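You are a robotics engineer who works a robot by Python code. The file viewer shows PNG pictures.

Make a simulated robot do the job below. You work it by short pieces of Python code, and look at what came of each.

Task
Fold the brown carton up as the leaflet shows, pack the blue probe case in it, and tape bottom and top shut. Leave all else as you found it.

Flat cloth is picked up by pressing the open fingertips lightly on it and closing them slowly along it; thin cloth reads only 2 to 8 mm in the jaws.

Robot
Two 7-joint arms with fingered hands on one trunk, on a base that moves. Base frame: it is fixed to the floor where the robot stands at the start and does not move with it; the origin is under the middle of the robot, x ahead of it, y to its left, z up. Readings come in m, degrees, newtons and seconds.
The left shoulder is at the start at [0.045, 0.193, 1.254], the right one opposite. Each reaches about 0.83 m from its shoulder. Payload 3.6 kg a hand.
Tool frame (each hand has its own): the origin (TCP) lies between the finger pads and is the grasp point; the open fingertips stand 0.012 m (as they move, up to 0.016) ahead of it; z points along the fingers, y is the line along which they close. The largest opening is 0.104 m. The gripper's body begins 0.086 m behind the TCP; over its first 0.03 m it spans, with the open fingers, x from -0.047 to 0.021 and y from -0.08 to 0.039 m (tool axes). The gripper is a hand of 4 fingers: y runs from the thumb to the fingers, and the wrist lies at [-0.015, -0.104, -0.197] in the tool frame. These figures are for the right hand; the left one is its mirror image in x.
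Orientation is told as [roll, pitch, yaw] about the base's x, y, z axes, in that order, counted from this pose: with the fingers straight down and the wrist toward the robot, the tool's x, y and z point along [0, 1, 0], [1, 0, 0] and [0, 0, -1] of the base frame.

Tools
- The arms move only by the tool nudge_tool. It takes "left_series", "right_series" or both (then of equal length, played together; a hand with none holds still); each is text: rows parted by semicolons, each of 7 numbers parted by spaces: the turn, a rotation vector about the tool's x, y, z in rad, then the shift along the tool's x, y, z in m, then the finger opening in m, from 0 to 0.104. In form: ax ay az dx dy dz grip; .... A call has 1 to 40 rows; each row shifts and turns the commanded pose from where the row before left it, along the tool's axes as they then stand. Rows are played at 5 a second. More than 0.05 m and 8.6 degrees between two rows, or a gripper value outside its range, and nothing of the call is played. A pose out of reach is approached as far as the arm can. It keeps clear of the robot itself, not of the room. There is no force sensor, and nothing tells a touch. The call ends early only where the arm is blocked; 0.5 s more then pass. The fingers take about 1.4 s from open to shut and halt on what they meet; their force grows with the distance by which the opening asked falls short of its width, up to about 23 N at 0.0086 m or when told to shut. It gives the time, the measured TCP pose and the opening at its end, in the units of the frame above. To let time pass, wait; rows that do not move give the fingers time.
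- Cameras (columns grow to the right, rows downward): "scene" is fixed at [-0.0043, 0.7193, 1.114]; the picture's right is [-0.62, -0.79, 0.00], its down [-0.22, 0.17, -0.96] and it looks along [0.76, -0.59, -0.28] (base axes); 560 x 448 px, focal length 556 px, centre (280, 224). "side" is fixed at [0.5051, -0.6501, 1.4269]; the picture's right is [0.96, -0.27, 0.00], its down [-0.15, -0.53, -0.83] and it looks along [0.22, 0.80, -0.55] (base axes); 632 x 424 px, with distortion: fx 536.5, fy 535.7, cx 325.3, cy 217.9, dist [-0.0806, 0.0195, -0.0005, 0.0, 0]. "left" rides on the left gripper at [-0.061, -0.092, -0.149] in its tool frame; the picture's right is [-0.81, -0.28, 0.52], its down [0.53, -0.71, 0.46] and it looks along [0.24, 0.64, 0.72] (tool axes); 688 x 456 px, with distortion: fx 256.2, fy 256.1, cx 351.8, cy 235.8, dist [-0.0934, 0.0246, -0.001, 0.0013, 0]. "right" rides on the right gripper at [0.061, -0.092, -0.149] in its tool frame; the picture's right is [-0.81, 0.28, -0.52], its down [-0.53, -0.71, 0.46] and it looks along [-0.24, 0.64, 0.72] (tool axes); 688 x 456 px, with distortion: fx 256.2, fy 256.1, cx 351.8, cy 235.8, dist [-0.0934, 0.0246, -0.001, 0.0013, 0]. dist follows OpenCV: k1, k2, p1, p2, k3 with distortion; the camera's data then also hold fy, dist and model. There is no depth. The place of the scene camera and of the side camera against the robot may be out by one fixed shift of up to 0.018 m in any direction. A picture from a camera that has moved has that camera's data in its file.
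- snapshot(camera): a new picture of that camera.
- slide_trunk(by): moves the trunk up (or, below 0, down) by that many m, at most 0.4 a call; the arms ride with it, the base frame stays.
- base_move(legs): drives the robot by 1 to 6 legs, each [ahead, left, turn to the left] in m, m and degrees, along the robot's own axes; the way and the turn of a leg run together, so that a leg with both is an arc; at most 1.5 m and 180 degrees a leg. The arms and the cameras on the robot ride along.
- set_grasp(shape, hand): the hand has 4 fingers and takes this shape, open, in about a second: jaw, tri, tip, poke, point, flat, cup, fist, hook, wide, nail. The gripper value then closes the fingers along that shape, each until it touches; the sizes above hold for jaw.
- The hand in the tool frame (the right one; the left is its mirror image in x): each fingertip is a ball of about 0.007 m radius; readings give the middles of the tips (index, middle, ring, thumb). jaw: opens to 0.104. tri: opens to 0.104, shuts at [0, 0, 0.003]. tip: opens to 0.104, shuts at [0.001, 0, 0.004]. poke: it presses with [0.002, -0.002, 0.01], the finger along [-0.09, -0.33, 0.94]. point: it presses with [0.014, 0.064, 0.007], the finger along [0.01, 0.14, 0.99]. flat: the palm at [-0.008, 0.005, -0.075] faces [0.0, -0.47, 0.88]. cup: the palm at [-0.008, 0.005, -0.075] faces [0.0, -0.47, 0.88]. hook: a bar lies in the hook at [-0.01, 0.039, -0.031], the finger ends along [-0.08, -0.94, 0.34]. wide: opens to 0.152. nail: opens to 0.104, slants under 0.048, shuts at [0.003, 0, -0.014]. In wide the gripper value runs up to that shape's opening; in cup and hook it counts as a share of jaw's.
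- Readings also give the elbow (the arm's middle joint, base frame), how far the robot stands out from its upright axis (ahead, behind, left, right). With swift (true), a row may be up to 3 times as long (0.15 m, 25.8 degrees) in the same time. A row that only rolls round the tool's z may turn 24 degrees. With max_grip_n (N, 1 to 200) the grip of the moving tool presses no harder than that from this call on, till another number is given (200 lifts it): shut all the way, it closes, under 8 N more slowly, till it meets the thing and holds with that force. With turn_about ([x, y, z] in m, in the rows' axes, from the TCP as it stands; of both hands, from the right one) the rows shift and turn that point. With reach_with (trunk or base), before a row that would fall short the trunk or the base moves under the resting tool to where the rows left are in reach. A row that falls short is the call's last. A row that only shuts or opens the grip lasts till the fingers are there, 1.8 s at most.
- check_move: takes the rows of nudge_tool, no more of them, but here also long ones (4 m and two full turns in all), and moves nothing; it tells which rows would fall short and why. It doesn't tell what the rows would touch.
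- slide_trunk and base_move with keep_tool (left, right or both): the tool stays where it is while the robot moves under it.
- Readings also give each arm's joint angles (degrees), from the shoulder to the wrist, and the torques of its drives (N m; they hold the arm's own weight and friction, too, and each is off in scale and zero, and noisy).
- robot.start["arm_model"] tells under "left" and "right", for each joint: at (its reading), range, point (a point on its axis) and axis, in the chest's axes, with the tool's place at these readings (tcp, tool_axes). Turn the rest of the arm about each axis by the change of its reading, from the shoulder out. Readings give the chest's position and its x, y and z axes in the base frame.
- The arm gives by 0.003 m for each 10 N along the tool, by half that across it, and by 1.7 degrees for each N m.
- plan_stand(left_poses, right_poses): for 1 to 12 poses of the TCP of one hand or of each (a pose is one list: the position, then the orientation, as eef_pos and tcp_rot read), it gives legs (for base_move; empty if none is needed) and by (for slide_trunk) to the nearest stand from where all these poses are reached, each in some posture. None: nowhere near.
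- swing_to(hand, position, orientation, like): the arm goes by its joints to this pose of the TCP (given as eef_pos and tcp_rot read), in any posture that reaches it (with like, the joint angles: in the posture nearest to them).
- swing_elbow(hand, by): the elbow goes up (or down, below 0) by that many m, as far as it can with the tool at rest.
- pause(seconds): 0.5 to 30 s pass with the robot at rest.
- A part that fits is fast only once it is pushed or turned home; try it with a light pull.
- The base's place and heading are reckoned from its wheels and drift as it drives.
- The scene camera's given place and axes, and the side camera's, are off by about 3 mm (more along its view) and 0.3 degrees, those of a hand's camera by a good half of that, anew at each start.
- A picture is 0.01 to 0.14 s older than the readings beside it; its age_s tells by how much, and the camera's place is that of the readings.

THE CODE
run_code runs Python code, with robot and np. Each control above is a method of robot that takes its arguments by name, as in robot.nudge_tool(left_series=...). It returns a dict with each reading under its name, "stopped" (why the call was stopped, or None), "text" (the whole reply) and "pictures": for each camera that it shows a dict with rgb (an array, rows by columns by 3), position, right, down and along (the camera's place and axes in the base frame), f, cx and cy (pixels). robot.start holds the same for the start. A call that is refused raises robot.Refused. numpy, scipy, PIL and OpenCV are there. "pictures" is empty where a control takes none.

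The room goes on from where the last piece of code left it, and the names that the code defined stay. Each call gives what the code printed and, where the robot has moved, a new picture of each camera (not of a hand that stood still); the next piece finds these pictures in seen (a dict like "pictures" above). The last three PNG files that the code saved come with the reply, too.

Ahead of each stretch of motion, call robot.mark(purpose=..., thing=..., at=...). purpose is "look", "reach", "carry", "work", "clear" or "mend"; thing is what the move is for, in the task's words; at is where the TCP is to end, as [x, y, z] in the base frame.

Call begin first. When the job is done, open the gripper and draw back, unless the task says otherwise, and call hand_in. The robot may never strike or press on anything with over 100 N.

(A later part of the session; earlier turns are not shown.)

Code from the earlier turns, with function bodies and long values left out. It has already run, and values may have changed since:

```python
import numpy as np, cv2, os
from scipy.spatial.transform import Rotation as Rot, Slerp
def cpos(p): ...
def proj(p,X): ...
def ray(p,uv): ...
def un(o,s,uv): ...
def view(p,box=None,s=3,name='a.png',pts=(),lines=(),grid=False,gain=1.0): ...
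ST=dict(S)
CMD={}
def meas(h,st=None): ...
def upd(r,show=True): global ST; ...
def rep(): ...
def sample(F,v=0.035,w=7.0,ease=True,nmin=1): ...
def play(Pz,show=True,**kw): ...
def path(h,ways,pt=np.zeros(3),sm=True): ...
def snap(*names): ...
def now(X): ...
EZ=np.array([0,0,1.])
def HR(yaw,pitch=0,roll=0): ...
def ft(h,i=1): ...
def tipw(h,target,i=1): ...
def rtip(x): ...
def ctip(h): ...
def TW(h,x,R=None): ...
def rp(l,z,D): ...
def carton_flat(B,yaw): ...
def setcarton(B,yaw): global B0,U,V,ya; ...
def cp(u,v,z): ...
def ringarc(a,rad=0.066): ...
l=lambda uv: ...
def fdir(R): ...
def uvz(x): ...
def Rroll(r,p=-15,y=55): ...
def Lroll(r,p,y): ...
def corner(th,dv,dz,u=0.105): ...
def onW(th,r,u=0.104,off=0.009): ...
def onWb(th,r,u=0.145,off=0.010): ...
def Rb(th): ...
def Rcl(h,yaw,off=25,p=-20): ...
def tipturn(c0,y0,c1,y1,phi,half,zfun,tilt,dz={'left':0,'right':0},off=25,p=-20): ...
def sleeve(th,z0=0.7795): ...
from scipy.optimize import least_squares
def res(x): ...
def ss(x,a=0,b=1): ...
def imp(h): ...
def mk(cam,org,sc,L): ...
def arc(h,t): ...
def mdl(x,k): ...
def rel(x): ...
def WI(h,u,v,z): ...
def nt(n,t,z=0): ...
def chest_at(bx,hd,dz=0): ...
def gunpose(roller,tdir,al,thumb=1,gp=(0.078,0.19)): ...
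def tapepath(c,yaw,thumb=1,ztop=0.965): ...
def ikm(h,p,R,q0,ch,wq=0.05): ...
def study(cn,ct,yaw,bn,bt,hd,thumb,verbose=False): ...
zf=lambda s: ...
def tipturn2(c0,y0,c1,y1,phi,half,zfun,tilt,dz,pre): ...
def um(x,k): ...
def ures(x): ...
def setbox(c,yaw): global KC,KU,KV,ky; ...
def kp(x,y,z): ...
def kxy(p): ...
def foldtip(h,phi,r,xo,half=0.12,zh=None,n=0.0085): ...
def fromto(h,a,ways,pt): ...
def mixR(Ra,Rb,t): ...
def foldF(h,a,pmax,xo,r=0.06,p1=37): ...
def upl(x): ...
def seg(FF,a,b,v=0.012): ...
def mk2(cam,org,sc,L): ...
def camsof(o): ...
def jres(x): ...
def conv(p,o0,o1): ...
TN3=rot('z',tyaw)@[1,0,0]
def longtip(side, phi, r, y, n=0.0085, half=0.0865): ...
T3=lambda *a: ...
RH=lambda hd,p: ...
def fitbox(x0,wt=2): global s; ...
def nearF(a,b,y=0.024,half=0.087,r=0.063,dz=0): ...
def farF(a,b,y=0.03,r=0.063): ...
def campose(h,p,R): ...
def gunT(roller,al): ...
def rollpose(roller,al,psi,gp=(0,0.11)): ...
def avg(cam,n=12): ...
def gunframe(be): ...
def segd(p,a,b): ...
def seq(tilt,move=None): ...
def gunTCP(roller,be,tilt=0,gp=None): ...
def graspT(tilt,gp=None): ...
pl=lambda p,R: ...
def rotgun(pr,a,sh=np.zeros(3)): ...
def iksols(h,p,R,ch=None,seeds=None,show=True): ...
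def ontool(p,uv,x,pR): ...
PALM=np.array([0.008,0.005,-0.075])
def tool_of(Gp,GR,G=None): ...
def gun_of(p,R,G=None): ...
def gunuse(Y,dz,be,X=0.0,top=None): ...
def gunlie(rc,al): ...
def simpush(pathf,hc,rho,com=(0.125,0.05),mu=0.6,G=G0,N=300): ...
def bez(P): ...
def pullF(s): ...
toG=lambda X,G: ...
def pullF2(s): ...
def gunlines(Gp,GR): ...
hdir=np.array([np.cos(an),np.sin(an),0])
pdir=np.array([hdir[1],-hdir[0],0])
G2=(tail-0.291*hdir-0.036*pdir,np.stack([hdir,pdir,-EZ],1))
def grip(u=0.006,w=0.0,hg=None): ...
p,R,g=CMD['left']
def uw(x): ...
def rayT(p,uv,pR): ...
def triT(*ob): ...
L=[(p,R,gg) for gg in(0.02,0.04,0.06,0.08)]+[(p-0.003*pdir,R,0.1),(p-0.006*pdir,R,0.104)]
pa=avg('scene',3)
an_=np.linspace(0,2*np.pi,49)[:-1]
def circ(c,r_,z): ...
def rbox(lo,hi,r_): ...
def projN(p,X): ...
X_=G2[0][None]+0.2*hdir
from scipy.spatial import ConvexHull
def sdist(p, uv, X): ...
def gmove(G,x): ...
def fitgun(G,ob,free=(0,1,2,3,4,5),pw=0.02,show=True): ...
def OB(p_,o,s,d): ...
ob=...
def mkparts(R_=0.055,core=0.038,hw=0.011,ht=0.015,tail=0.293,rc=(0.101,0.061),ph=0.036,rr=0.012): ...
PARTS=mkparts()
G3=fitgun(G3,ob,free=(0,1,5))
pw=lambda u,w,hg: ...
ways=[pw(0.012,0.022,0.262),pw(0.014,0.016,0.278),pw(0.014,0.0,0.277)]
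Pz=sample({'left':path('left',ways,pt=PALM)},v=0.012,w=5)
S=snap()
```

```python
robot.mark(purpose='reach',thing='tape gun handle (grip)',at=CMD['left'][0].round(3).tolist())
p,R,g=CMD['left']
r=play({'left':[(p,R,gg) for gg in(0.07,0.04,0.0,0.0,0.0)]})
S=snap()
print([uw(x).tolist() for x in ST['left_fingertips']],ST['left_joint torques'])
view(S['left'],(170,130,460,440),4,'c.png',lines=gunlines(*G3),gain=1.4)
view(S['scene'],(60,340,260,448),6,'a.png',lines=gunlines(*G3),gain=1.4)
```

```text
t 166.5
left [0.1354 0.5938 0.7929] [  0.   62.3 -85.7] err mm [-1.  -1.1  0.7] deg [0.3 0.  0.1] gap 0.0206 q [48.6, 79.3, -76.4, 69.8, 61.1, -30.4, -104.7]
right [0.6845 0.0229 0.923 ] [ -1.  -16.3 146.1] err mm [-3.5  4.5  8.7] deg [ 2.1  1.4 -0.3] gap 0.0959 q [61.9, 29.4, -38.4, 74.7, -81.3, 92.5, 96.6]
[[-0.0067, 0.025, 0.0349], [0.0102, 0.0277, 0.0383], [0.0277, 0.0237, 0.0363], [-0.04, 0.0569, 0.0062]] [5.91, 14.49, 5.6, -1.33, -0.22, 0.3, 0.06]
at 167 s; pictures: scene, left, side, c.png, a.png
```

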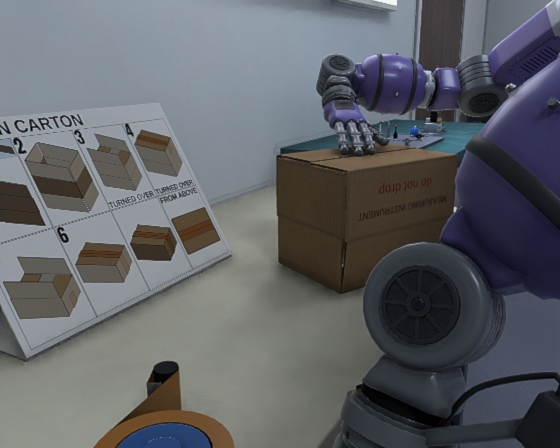

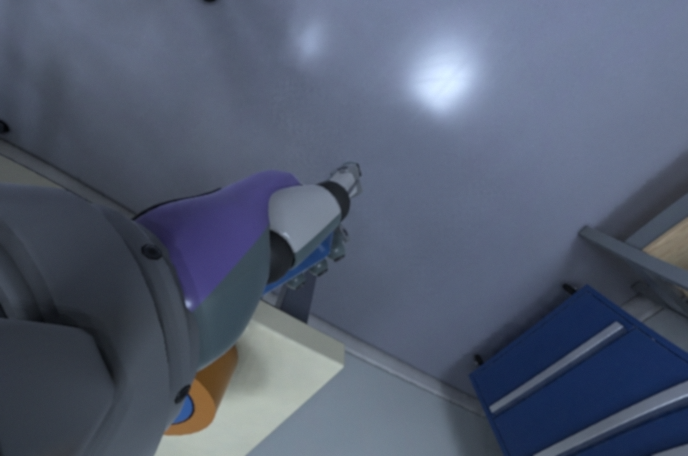

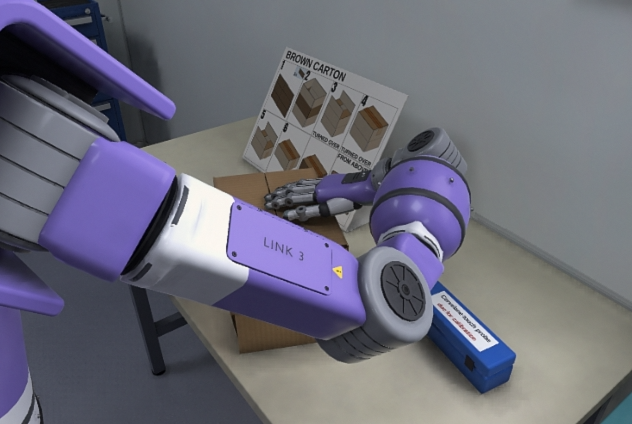

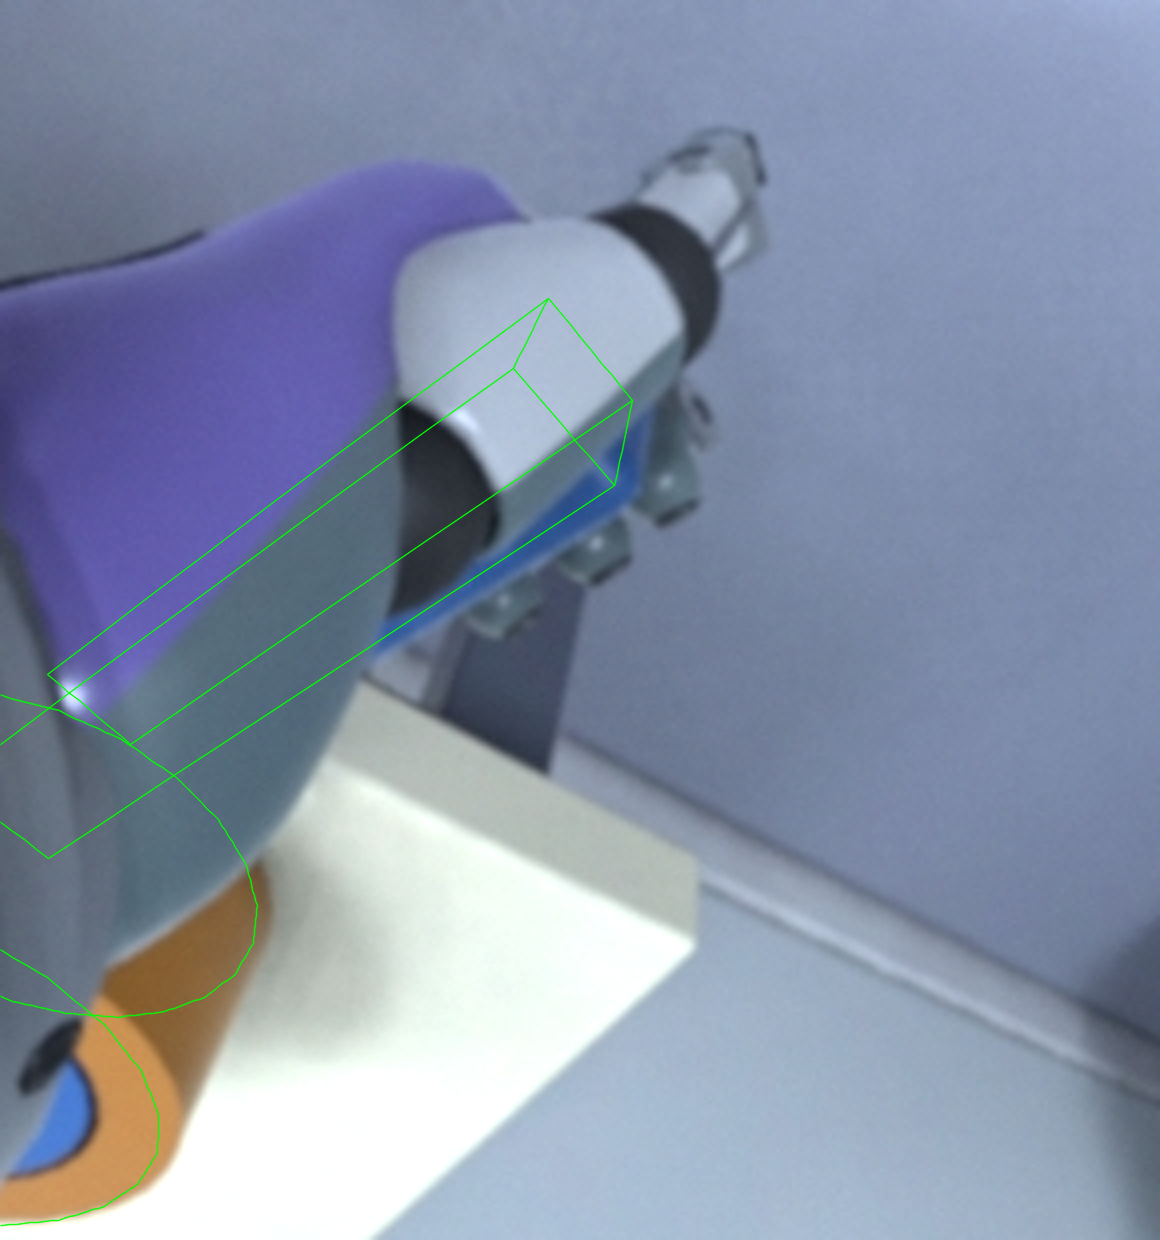

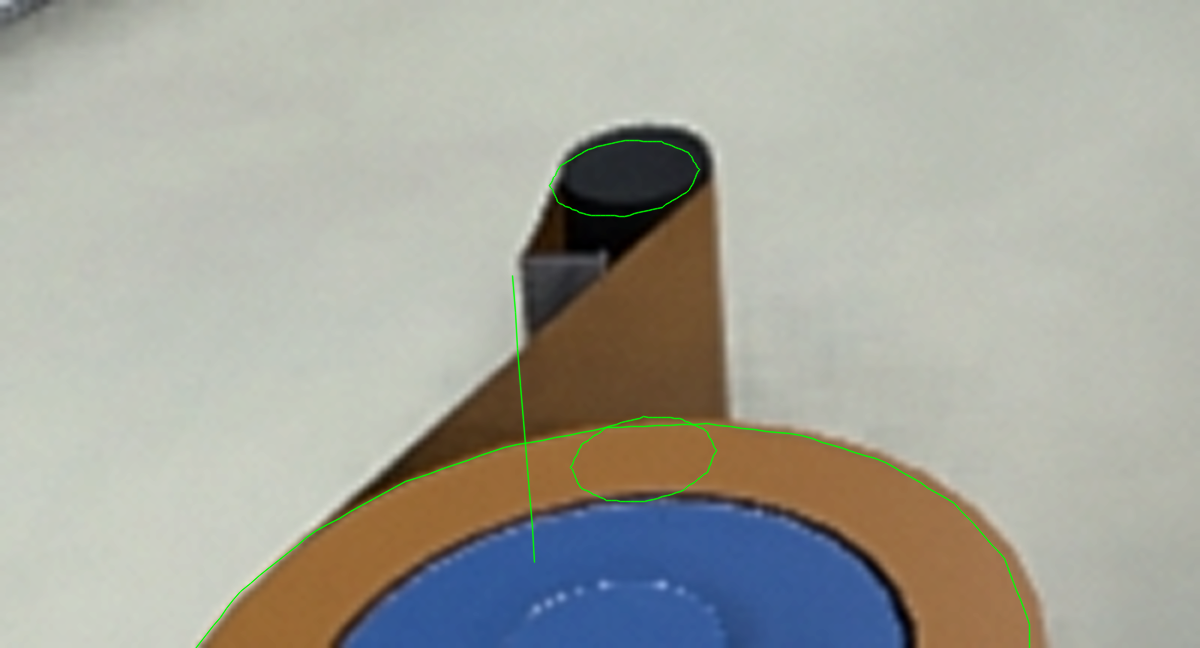

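```python
robot.mark(purpose='carry',thing='tape gun',at=(p+EZ*0.03).round(3).tolist())
pG=meas('left');tq0=ST['left_joint torques']
r=play({'left':[(p,R,0.0)]+[(p+EZ*z,R,0.0) for z in(0.003,0.009,0.017,0.025,0.03)]})
S=snap()
print([uw(x).tolist() for x in ST['left_fingertips']],ST['left_joint torques'])
GinT=(pG[1].T@(G3[0]-pG[0]),pG[1].T@G3[1]);Gn=gun_of(*meas('left'))
view(S['left'],(140,130,430,440),4,'c.png',lines=gunlines(*Gn),gain=1.4)
view(S['scene'],(40,290,300,448),5,'a.png',lines=gunlines(*Gn),gain=1.4)
```

```text
t 168.2
left [0.1367 0.5945 0.8246] [ -0.1  62.2 -85.7] err mm [ 0.3 -0.4  2.4] deg [0.2 0.1 0.2] gap 0.0115 q [49.7, 83.8, -75.1, 75.3, 62.0, -33.4, -105.2]
right [0.6845 0.0231 0.9231] [ -1.  -16.4 146. ] err mm [-3.5  4.7  8.8] deg [ 2.1  1.5 -0.4] gap 0.0959 q [61.8, 29.4, -38.3, 74.7, -81.3, 92.4, 96.6]
[[-0.0073, 0.0155, 0.0302], [0.0091, 0.0167, 0.0311], [0.0276, 0.0155, 0.0317], [-0.04, 0.0569, 0.0062]] [5.29, 15.39, 5.44, -1.35, -0.32, 0.14, 0.16]
at 168 s; pictures: scene, left, side, c.png, a.png
```

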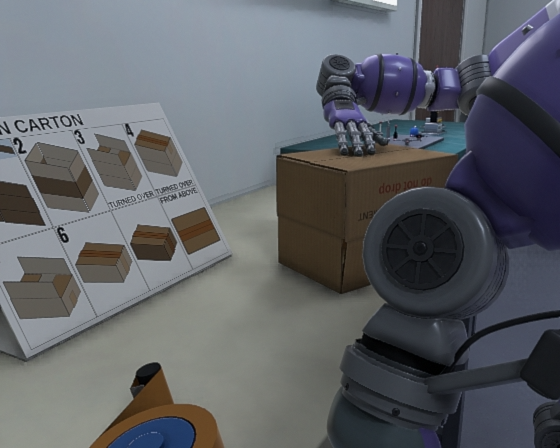

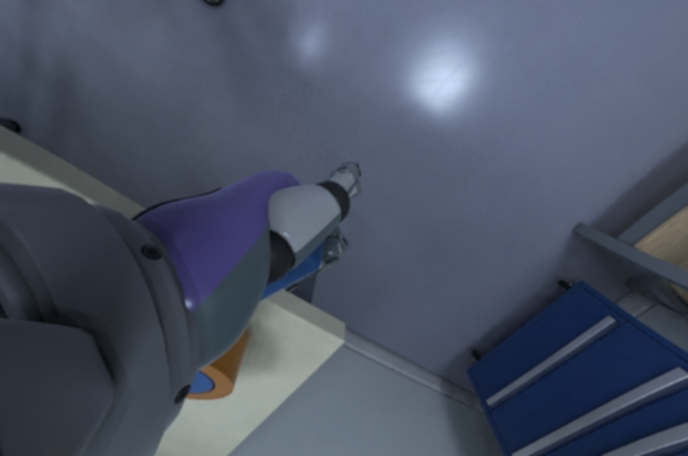

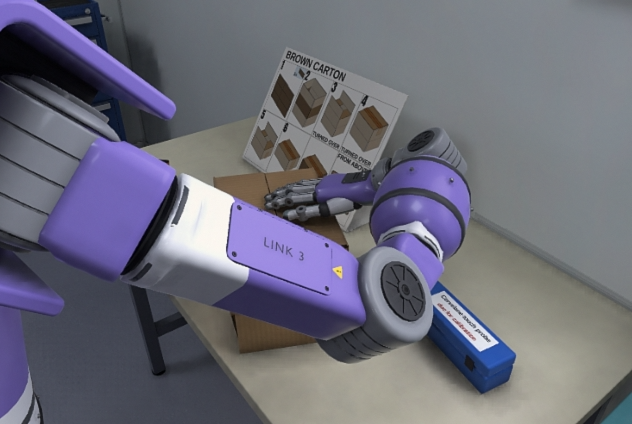

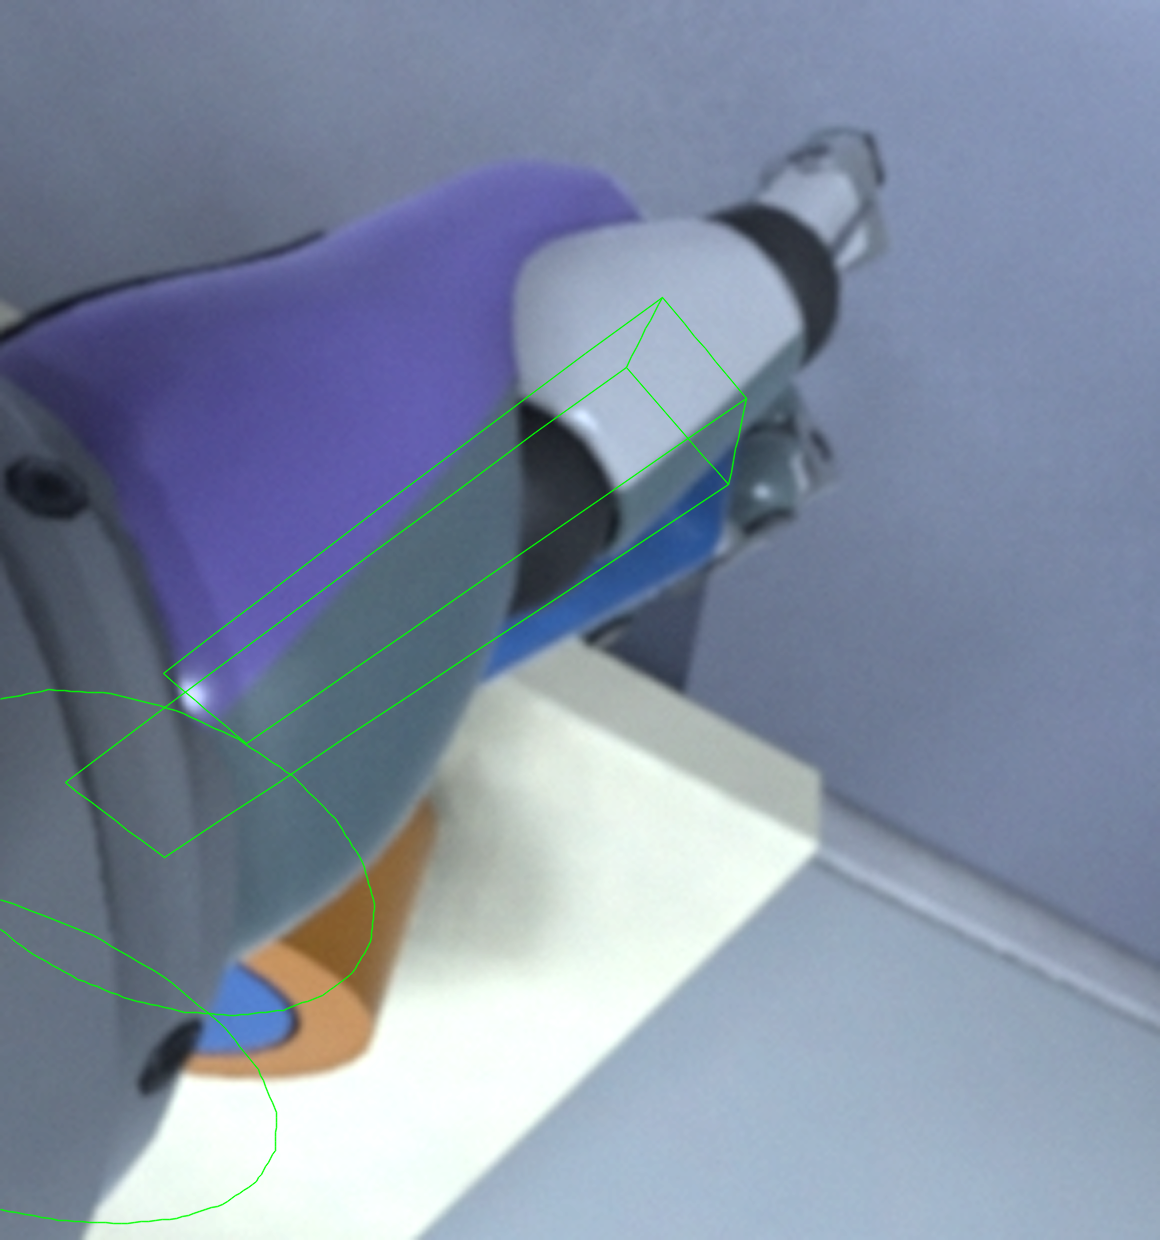

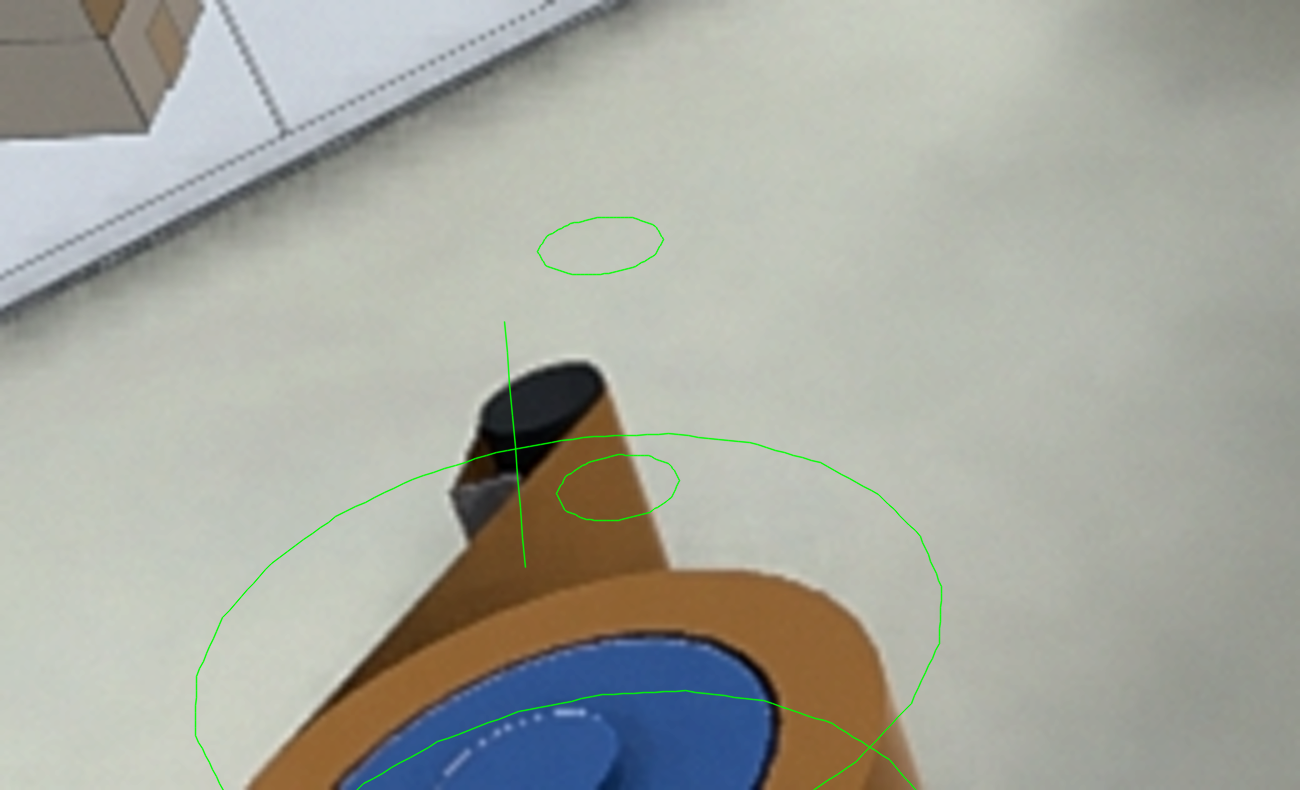

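```python
pa=avg('scene',3)
ob=OB(S['left'],(140,130),4,{'handle':[(500,675),(600,615),(700,556),(724,500)],'rolltop':[(240,1078),(330,1067),(370,1035)],'roll':[(400,930),(432,825)],'core':[(298,1020),(230,1053)]})+OB(pa,(40,290),5,{'rollertop':[(480,418),(530,374),(590,363),(604,380),(545,430)],'rolltop':[(700,569),(820,592),(875,650),(400,652)],'core':[(660,632),(778,715),(450,700)],(0.012,0.026,-0.026):(451,493)})
G4=fitgun(G3,ob)
pN=meas('left')
print('roll/pitch of gun: h',G4[1][:,0].round(3),'p',G4[1][:,1].round(3))
for h_ in(0.293,0.285,0.267,0.25):
    print(h_,[uw(pN[1].T@(G4[0]+G4[1]@[h_,0.036+a*0.011,b*0.015]-pN[0])).tolist() for a,b in((-1,-1),(-1,1),(1,1),(1,-1))])
print('low pts',[round((G4[0]+G4[1]@x)[2],4) for x in([0,0,0.0295],[0.1,0.116,0.024],[0.18,0.07,0.0295])])
view(S['left'],(140,130,430,440),4,'c.png',lines=gunlines(*G4),gain=1.4)
```

```text
0.5374149678687027
dx [ -2.7   5.3 -18.3  11.1   8.7  -1.5] res [ 1.1  0.4 -0.2 -1.5  0.5  0.3  0.1 -0.5 -0.4  1.   0.3 -0.   0.3  0.5 -0.1 -0.3 -1.2 -0.5  0.1  0.1 -0.7  1.4 -2.6 -0.2  0.5]
roll/pitch of gun: h [-0.985 -0.084  0.152] p [-0.113  0.975 -0.189]
0.293 [[-0.0094, -0.0105, 0.0067], [-0.0139, 0.0186, 0.0009], [-0.0147, 0.0228, 0.0224], [-0.0103, -0.0063, 0.0283]]
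0.285 [[-0.0015, -0.0093, 0.0068], [-0.0059, 0.0198, 0.0009], [-0.0068, 0.0241, 0.0225], [-0.0024, -0.005, 0.0284]]
0.267 [[0.0163, -0.0065, 0.007], [0.0118, 0.0226, 0.0011], [0.011, 0.0268, 0.0227], [0.0154, -0.0023, 0.0285]]
0.25 [[0.0331, -0.004, 0.0071], [0.0286, 0.0251, 0.0012], [0.0278, 0.0294, 0.0228], [0.0322, 0.0003, 0.0287]]
low pts [np.float64(0.7826), np.float64(0.7812), np.float64(0.7968)]
at 168 s; pictures: c.png
```

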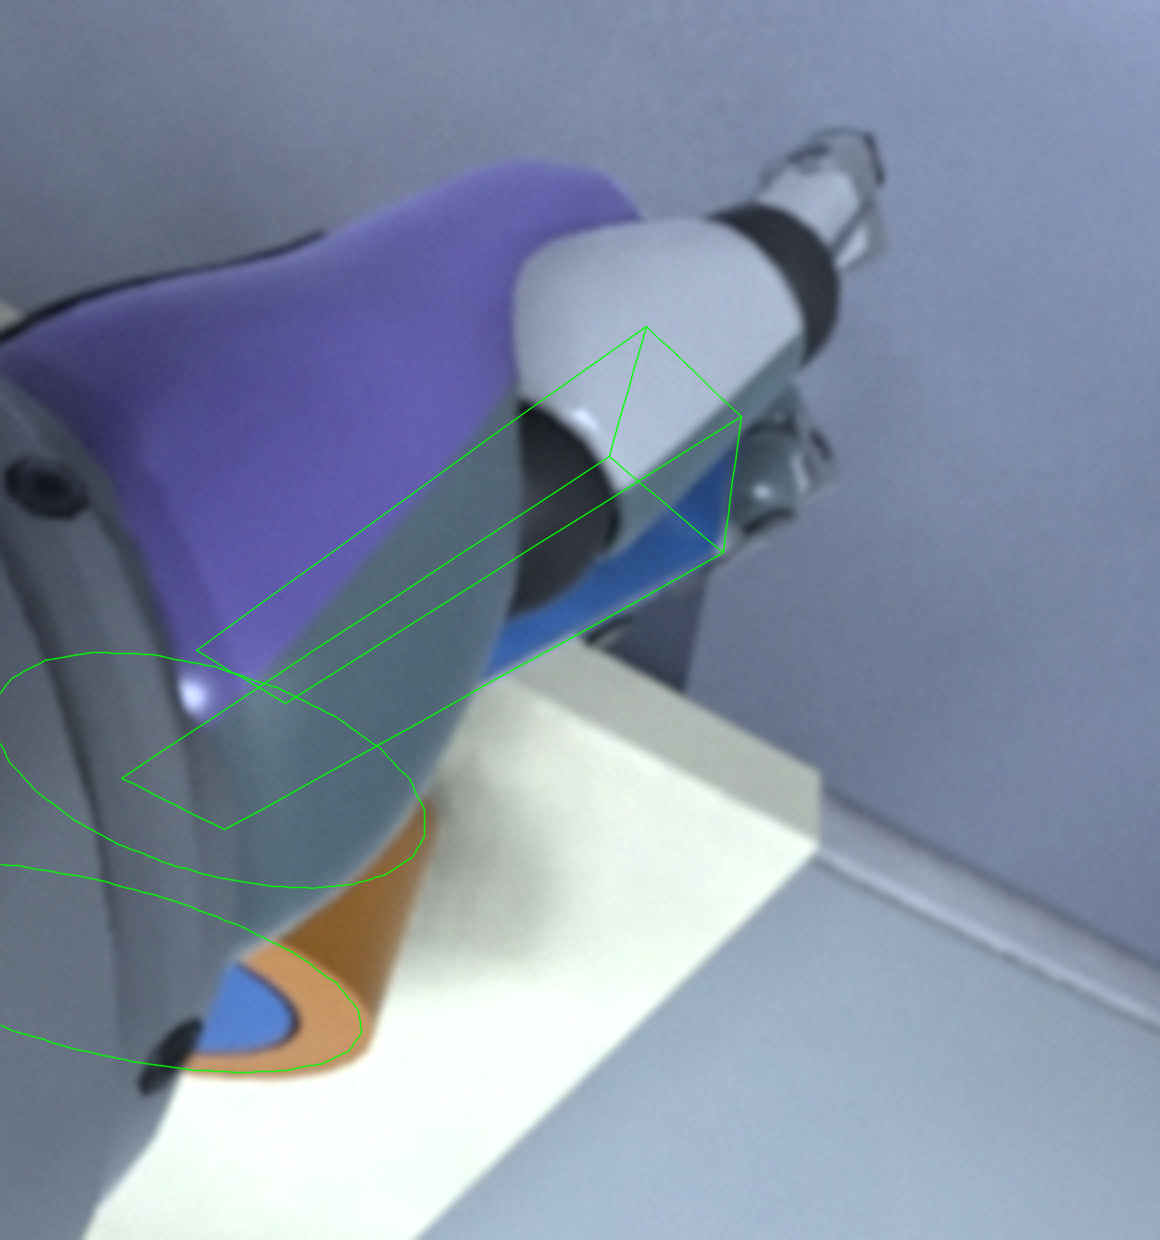

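```python
robot.mark(purpose='mend',thing='tape gun (lay it down, grip anew)',at=p.round(3).tolist())
pd3=G3[1][:,1]
L=[(p+EZ*z,R,0.0) for z in(0.024,0.014,0.005,-0.002)]+[(p-EZ*0.002,R,0.03),(p-EZ*0.002-0.002*pd3,R,0.07),(p-EZ*0.002-0.005*pd3,R,0.104)]
r=play({'left':L},show=False)
r=robot.set_grasp(shape='cup',hand='left');upd(r)
S=snap()
print([uw(x).tolist() for x in ST['left_fingertips']])
view(S['left'],(140,130,430,440),4,'c.png',lines=gunlines(*G3),gain=1.4)
pa=avg('scene',3);view(pa,(40,290,300,448),5,'a.png',lines=gunlines(*G3),gain=1.4)
```

```text
t 171.4
left [0.1366 0.5905 0.7919] [  0.1  62.3 -85.5] err mm [-0.2  0.6  1.7] deg [ 0.3 -0.   0.2] gap 0.0535 q [47.5, 79.4, -75.7, 70.7, 59.7, -30.4, -103.0]
right [0.6846 0.0231 0.9232] [ -1.  -16.4 146. ] err mm [-3.4  4.7  8.9] deg [ 2.1  1.5 -0.4] gap 0.096 q [61.8, 29.5, -38.3, 74.7, -81.3, 92.4, 96.6]
[[-0.0187, 0.1039, 0.0004], [0.0094, 0.1147, 0.0007], [0.0371, 0.1056, -0.0014], [-0.0537, 0.05, 0.0184]]
0.5382864690522375
at 171 s; pictures: scene, left, side, c.png, a.png
```

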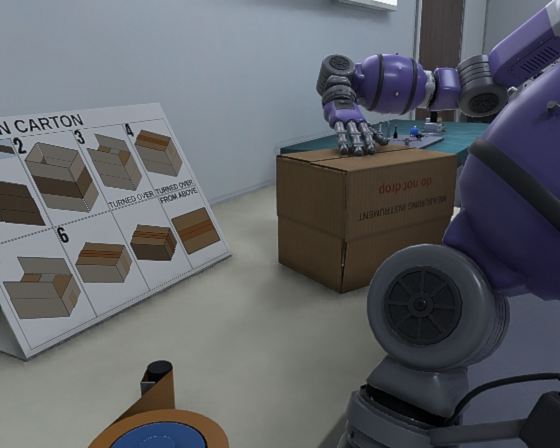

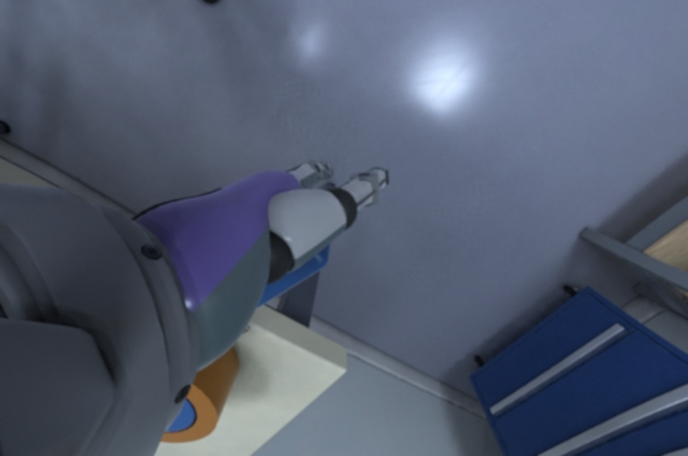

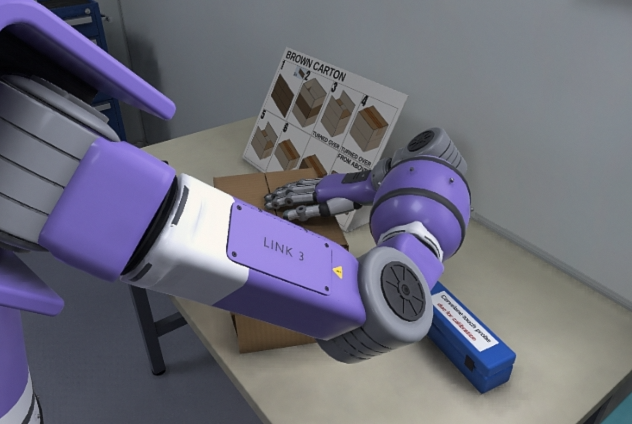

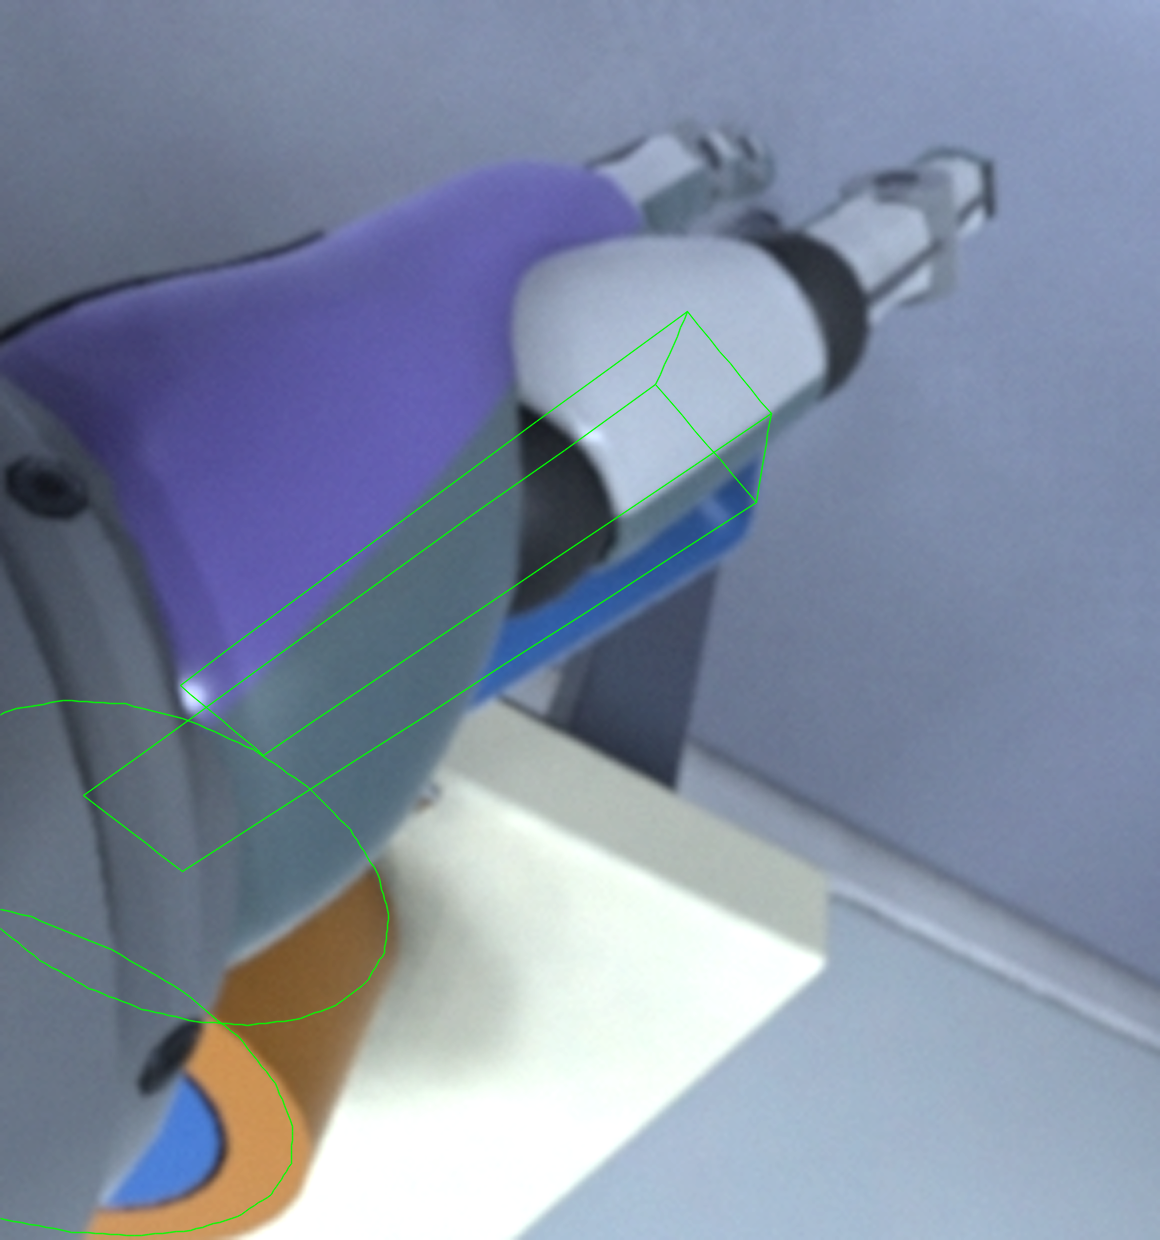

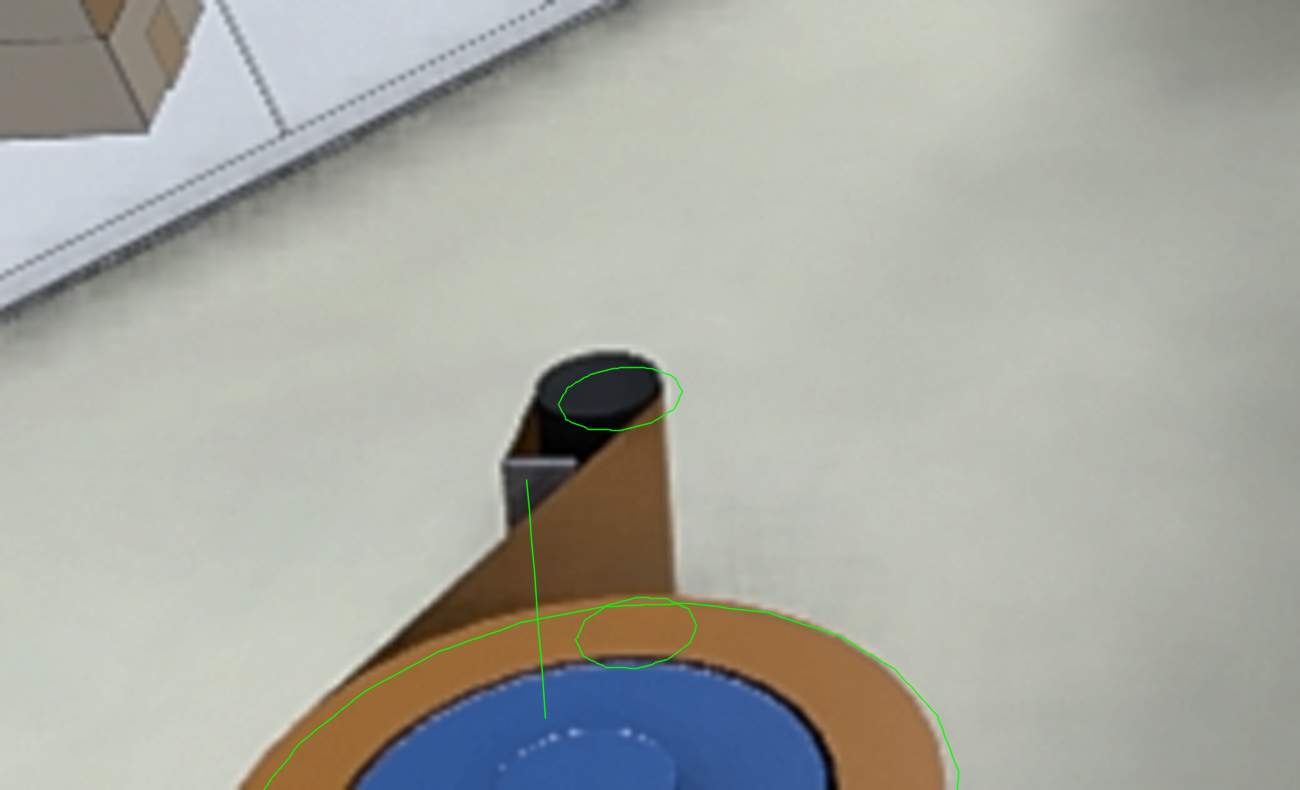

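```python
ob=OB(S['left'],(140,130),4,{'handle':[(480,707),(600,635),(720,558),(753,500)],'roll':[(240,1236),(300,1192),(350,1075),(397,950)],'core':[(225,1140),(130,1208)]})+OB(pa,(40,290),5,{'rollertop':[(537,394),(610,351),(662,383),(590,419)],'rolltop':[(660,595),(830,630),(935,735),(450,635)],'core':[(630,657),(828,760),(450,700)],(0.012,0.026,-0.026):(503,461)})
G3=fitgun(G3,ob,free=(0,1,5))
pw=lambda u,w,hg,g=0.104:(*tool_of(*G3,G=grip(u,w,hg)),g)
Pz=sample({'left':path('left',[pw(0.006,0.001,0.281,0.05)],pt=PALM)},v=0.005,w=5)
Pz['left']+=[Pz['left'][-1]]
robot.mark(purpose='reach',thing='tape gun handle (grip)',at=Pz['left'][-1][0].round(3).tolist())
r=play(Pz)
S=snap()
print([uw(x).tolist() for x in ST['left_fingertips']])
view(S['left'],(140,130,430,440),4,'c.png',lines=gunlines(*G3),gain=1.4)
```

```text
dx [-3.2  3.7  0.   0.   0.   0.4] res [ 0.2  0.7  0.3 -2.9  0.2  0.6  0.5 -0.   1.2 -0.3  0.2  2.3 -0.2 -2.1 -0.1  0.6  0.6 -1.4 -0.5  0.7 -1.3  0.3  2.4]
t 172.9
left [0.1343 0.5976 0.7857] [  0.6  62.2 -85.8] err mm [-1.4 -0.8  1.5] deg [ 0.2 -0.3 -0.1] gap 0.04 q [51.8, 77.9, -81.0, 66.7, 63.7, -28.2, -106.9]
right [0.6843 0.0231 0.923 ] [ -1.  -16.4 146. ] err mm [-3.7  4.7  8.7] deg [ 2.1  1.5 -0.4] gap 0.096 q [61.9, 29.5, -38.3, 74.8, -81.3, 92.4, 96.7]
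[[-0.0164, 0.0983, 0.0195], [0.0094, 0.109, 0.0197], [0.036, 0.1007, 0.0189], [-0.0537, 0.05, 0.0184]]
at 173 s; pictures: scene, left, side, c.png
```

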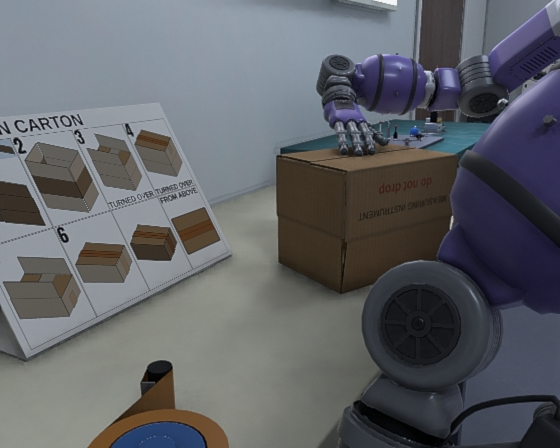

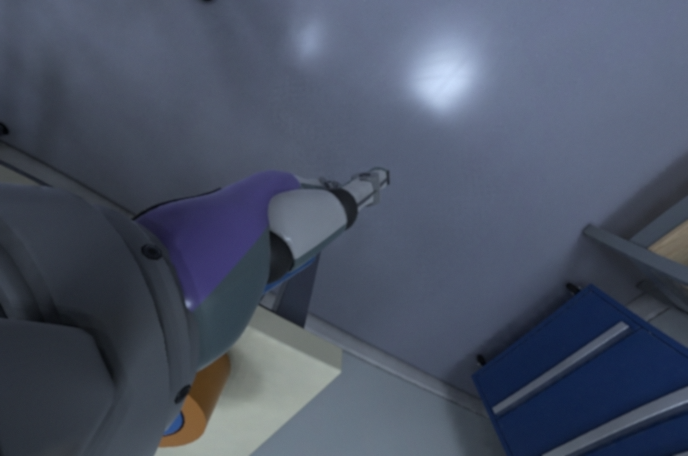

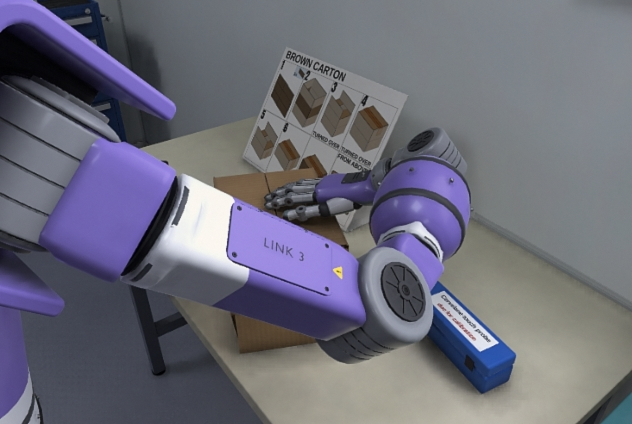

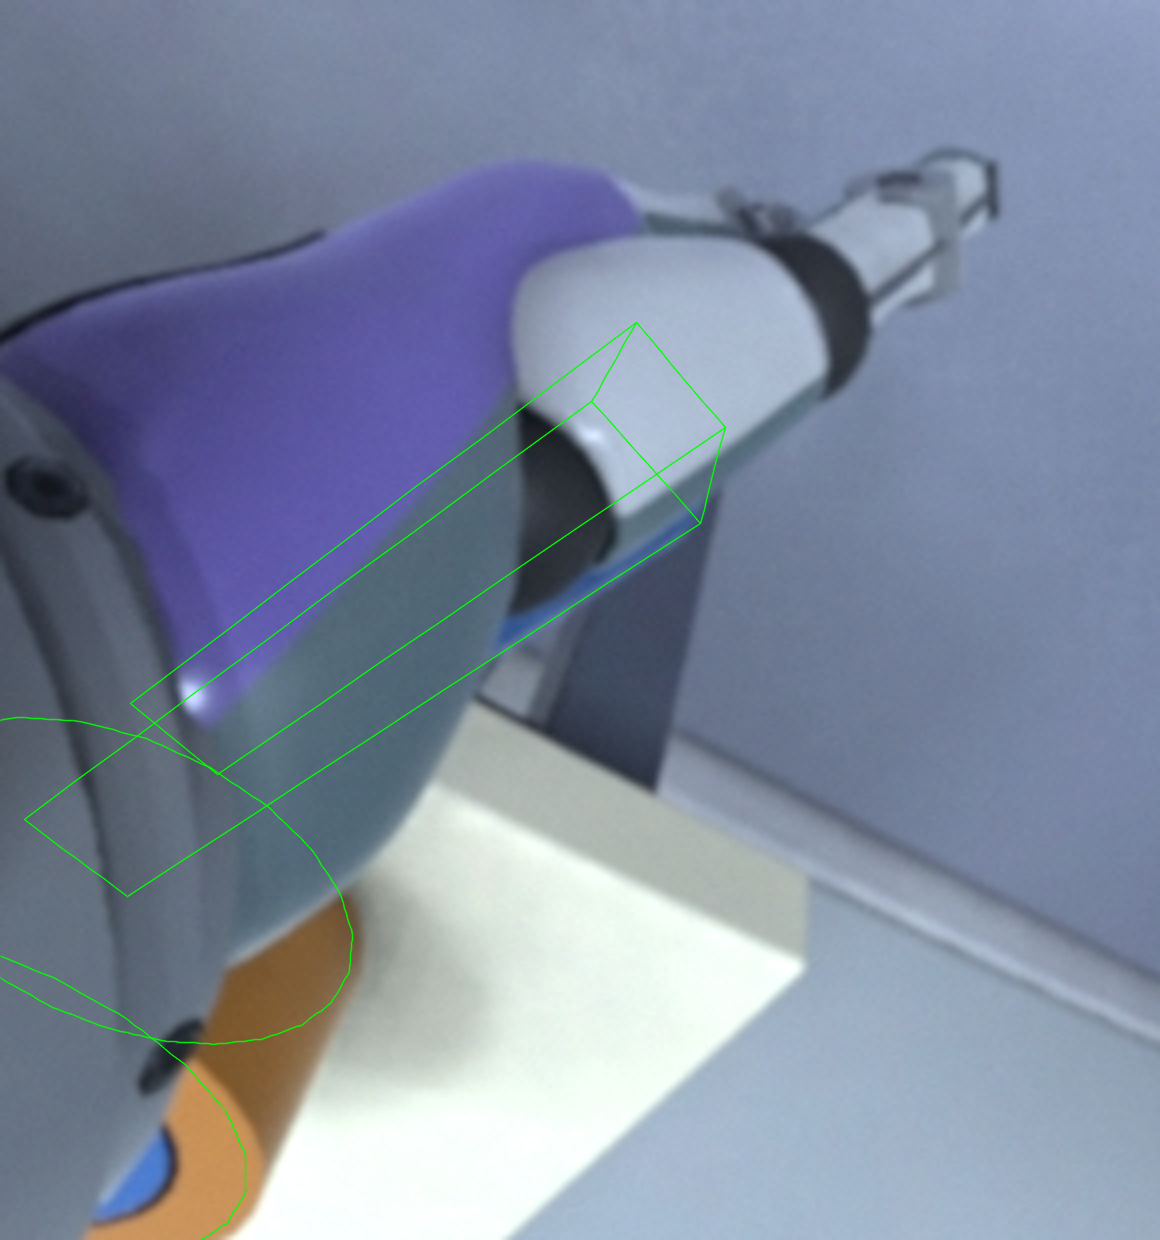

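```python
p,R,g=CMD['left']
r=play({'left':[(p,R,0.0)]*3})
print([uw(x).tolist() for x in ST['left_fingertips']])
```

```text
t 176.0
left [0.1342 0.5974 0.7857] [  0.6  62.2 -85.8] err mm [-1.5 -1.   1.5] deg [ 0.2 -0.3 -0.1] gap 0.0004 q [51.7, 77.9, -81.0, 66.7, 63.7, -28.2, -107.0]
right [0.6846 0.0227 0.9233] [ -0.9 -16.4 146.1] err mm [-3.4  4.3  9. ] deg [ 2.1  1.5 -0.2] gap 0.0 q [62.0, 29.4, -38.3, 74.6, -81.2, 92.6, 96.6]
[[-0.012, 0.073, 0.0483], [0.0094, 0.0369, 0.0653], [0.0291, 0.0525, 0.0576], [-0.0444, 0.0533, 0.0134]]
at 176 s; pictures: scene, right, left, side
```

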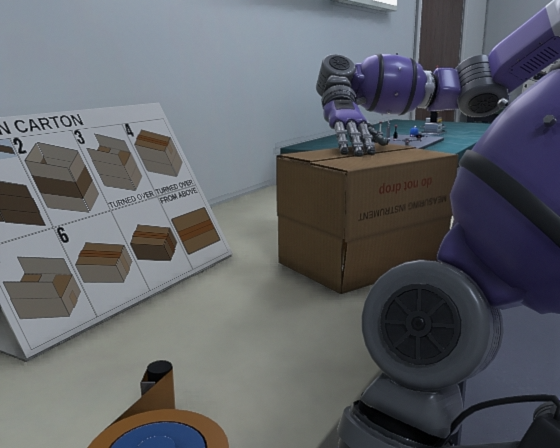

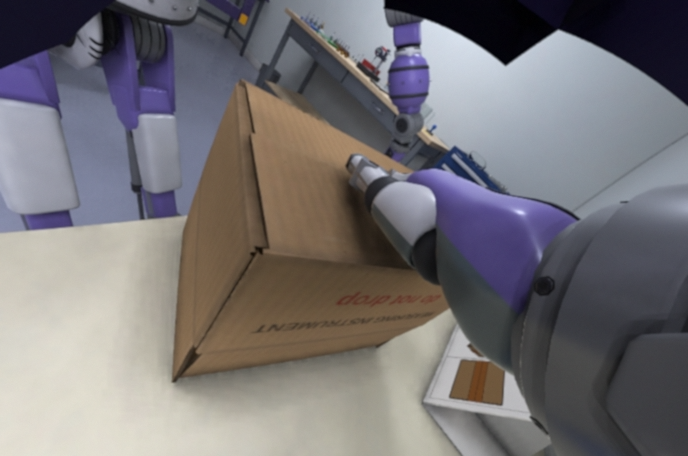

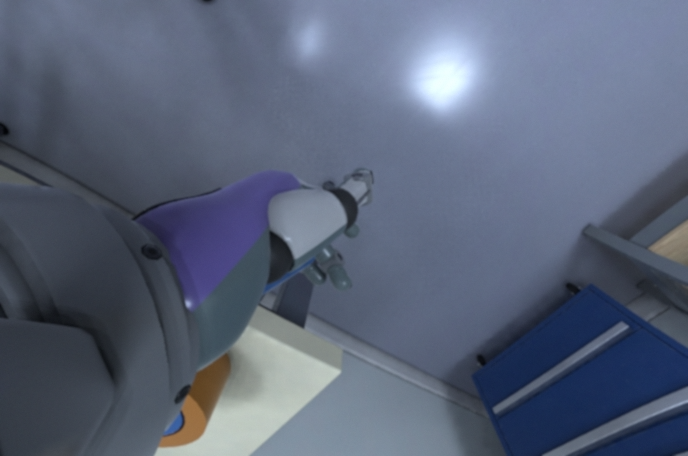

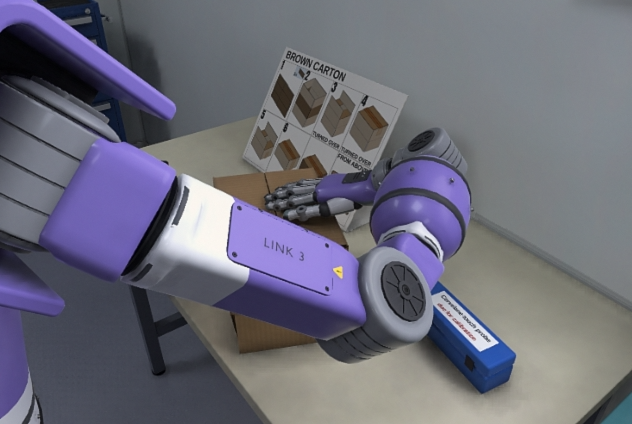

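```python
r=robot.pause(seconds=1.0);upd(r,False)
print([uw(x).tolist() for x in ST['left_fingertips']],ST['left_finger_gap'])
```

```text
[[-0.0077, 0.0404, 0.0586], [0.0092, 0.0442, 0.0637], [0.027, 0.0373, 0.0605], [-0.0503, 0.0519, 0.0172]] 0.0004
at 179 s; pictures: scene, right, side
```

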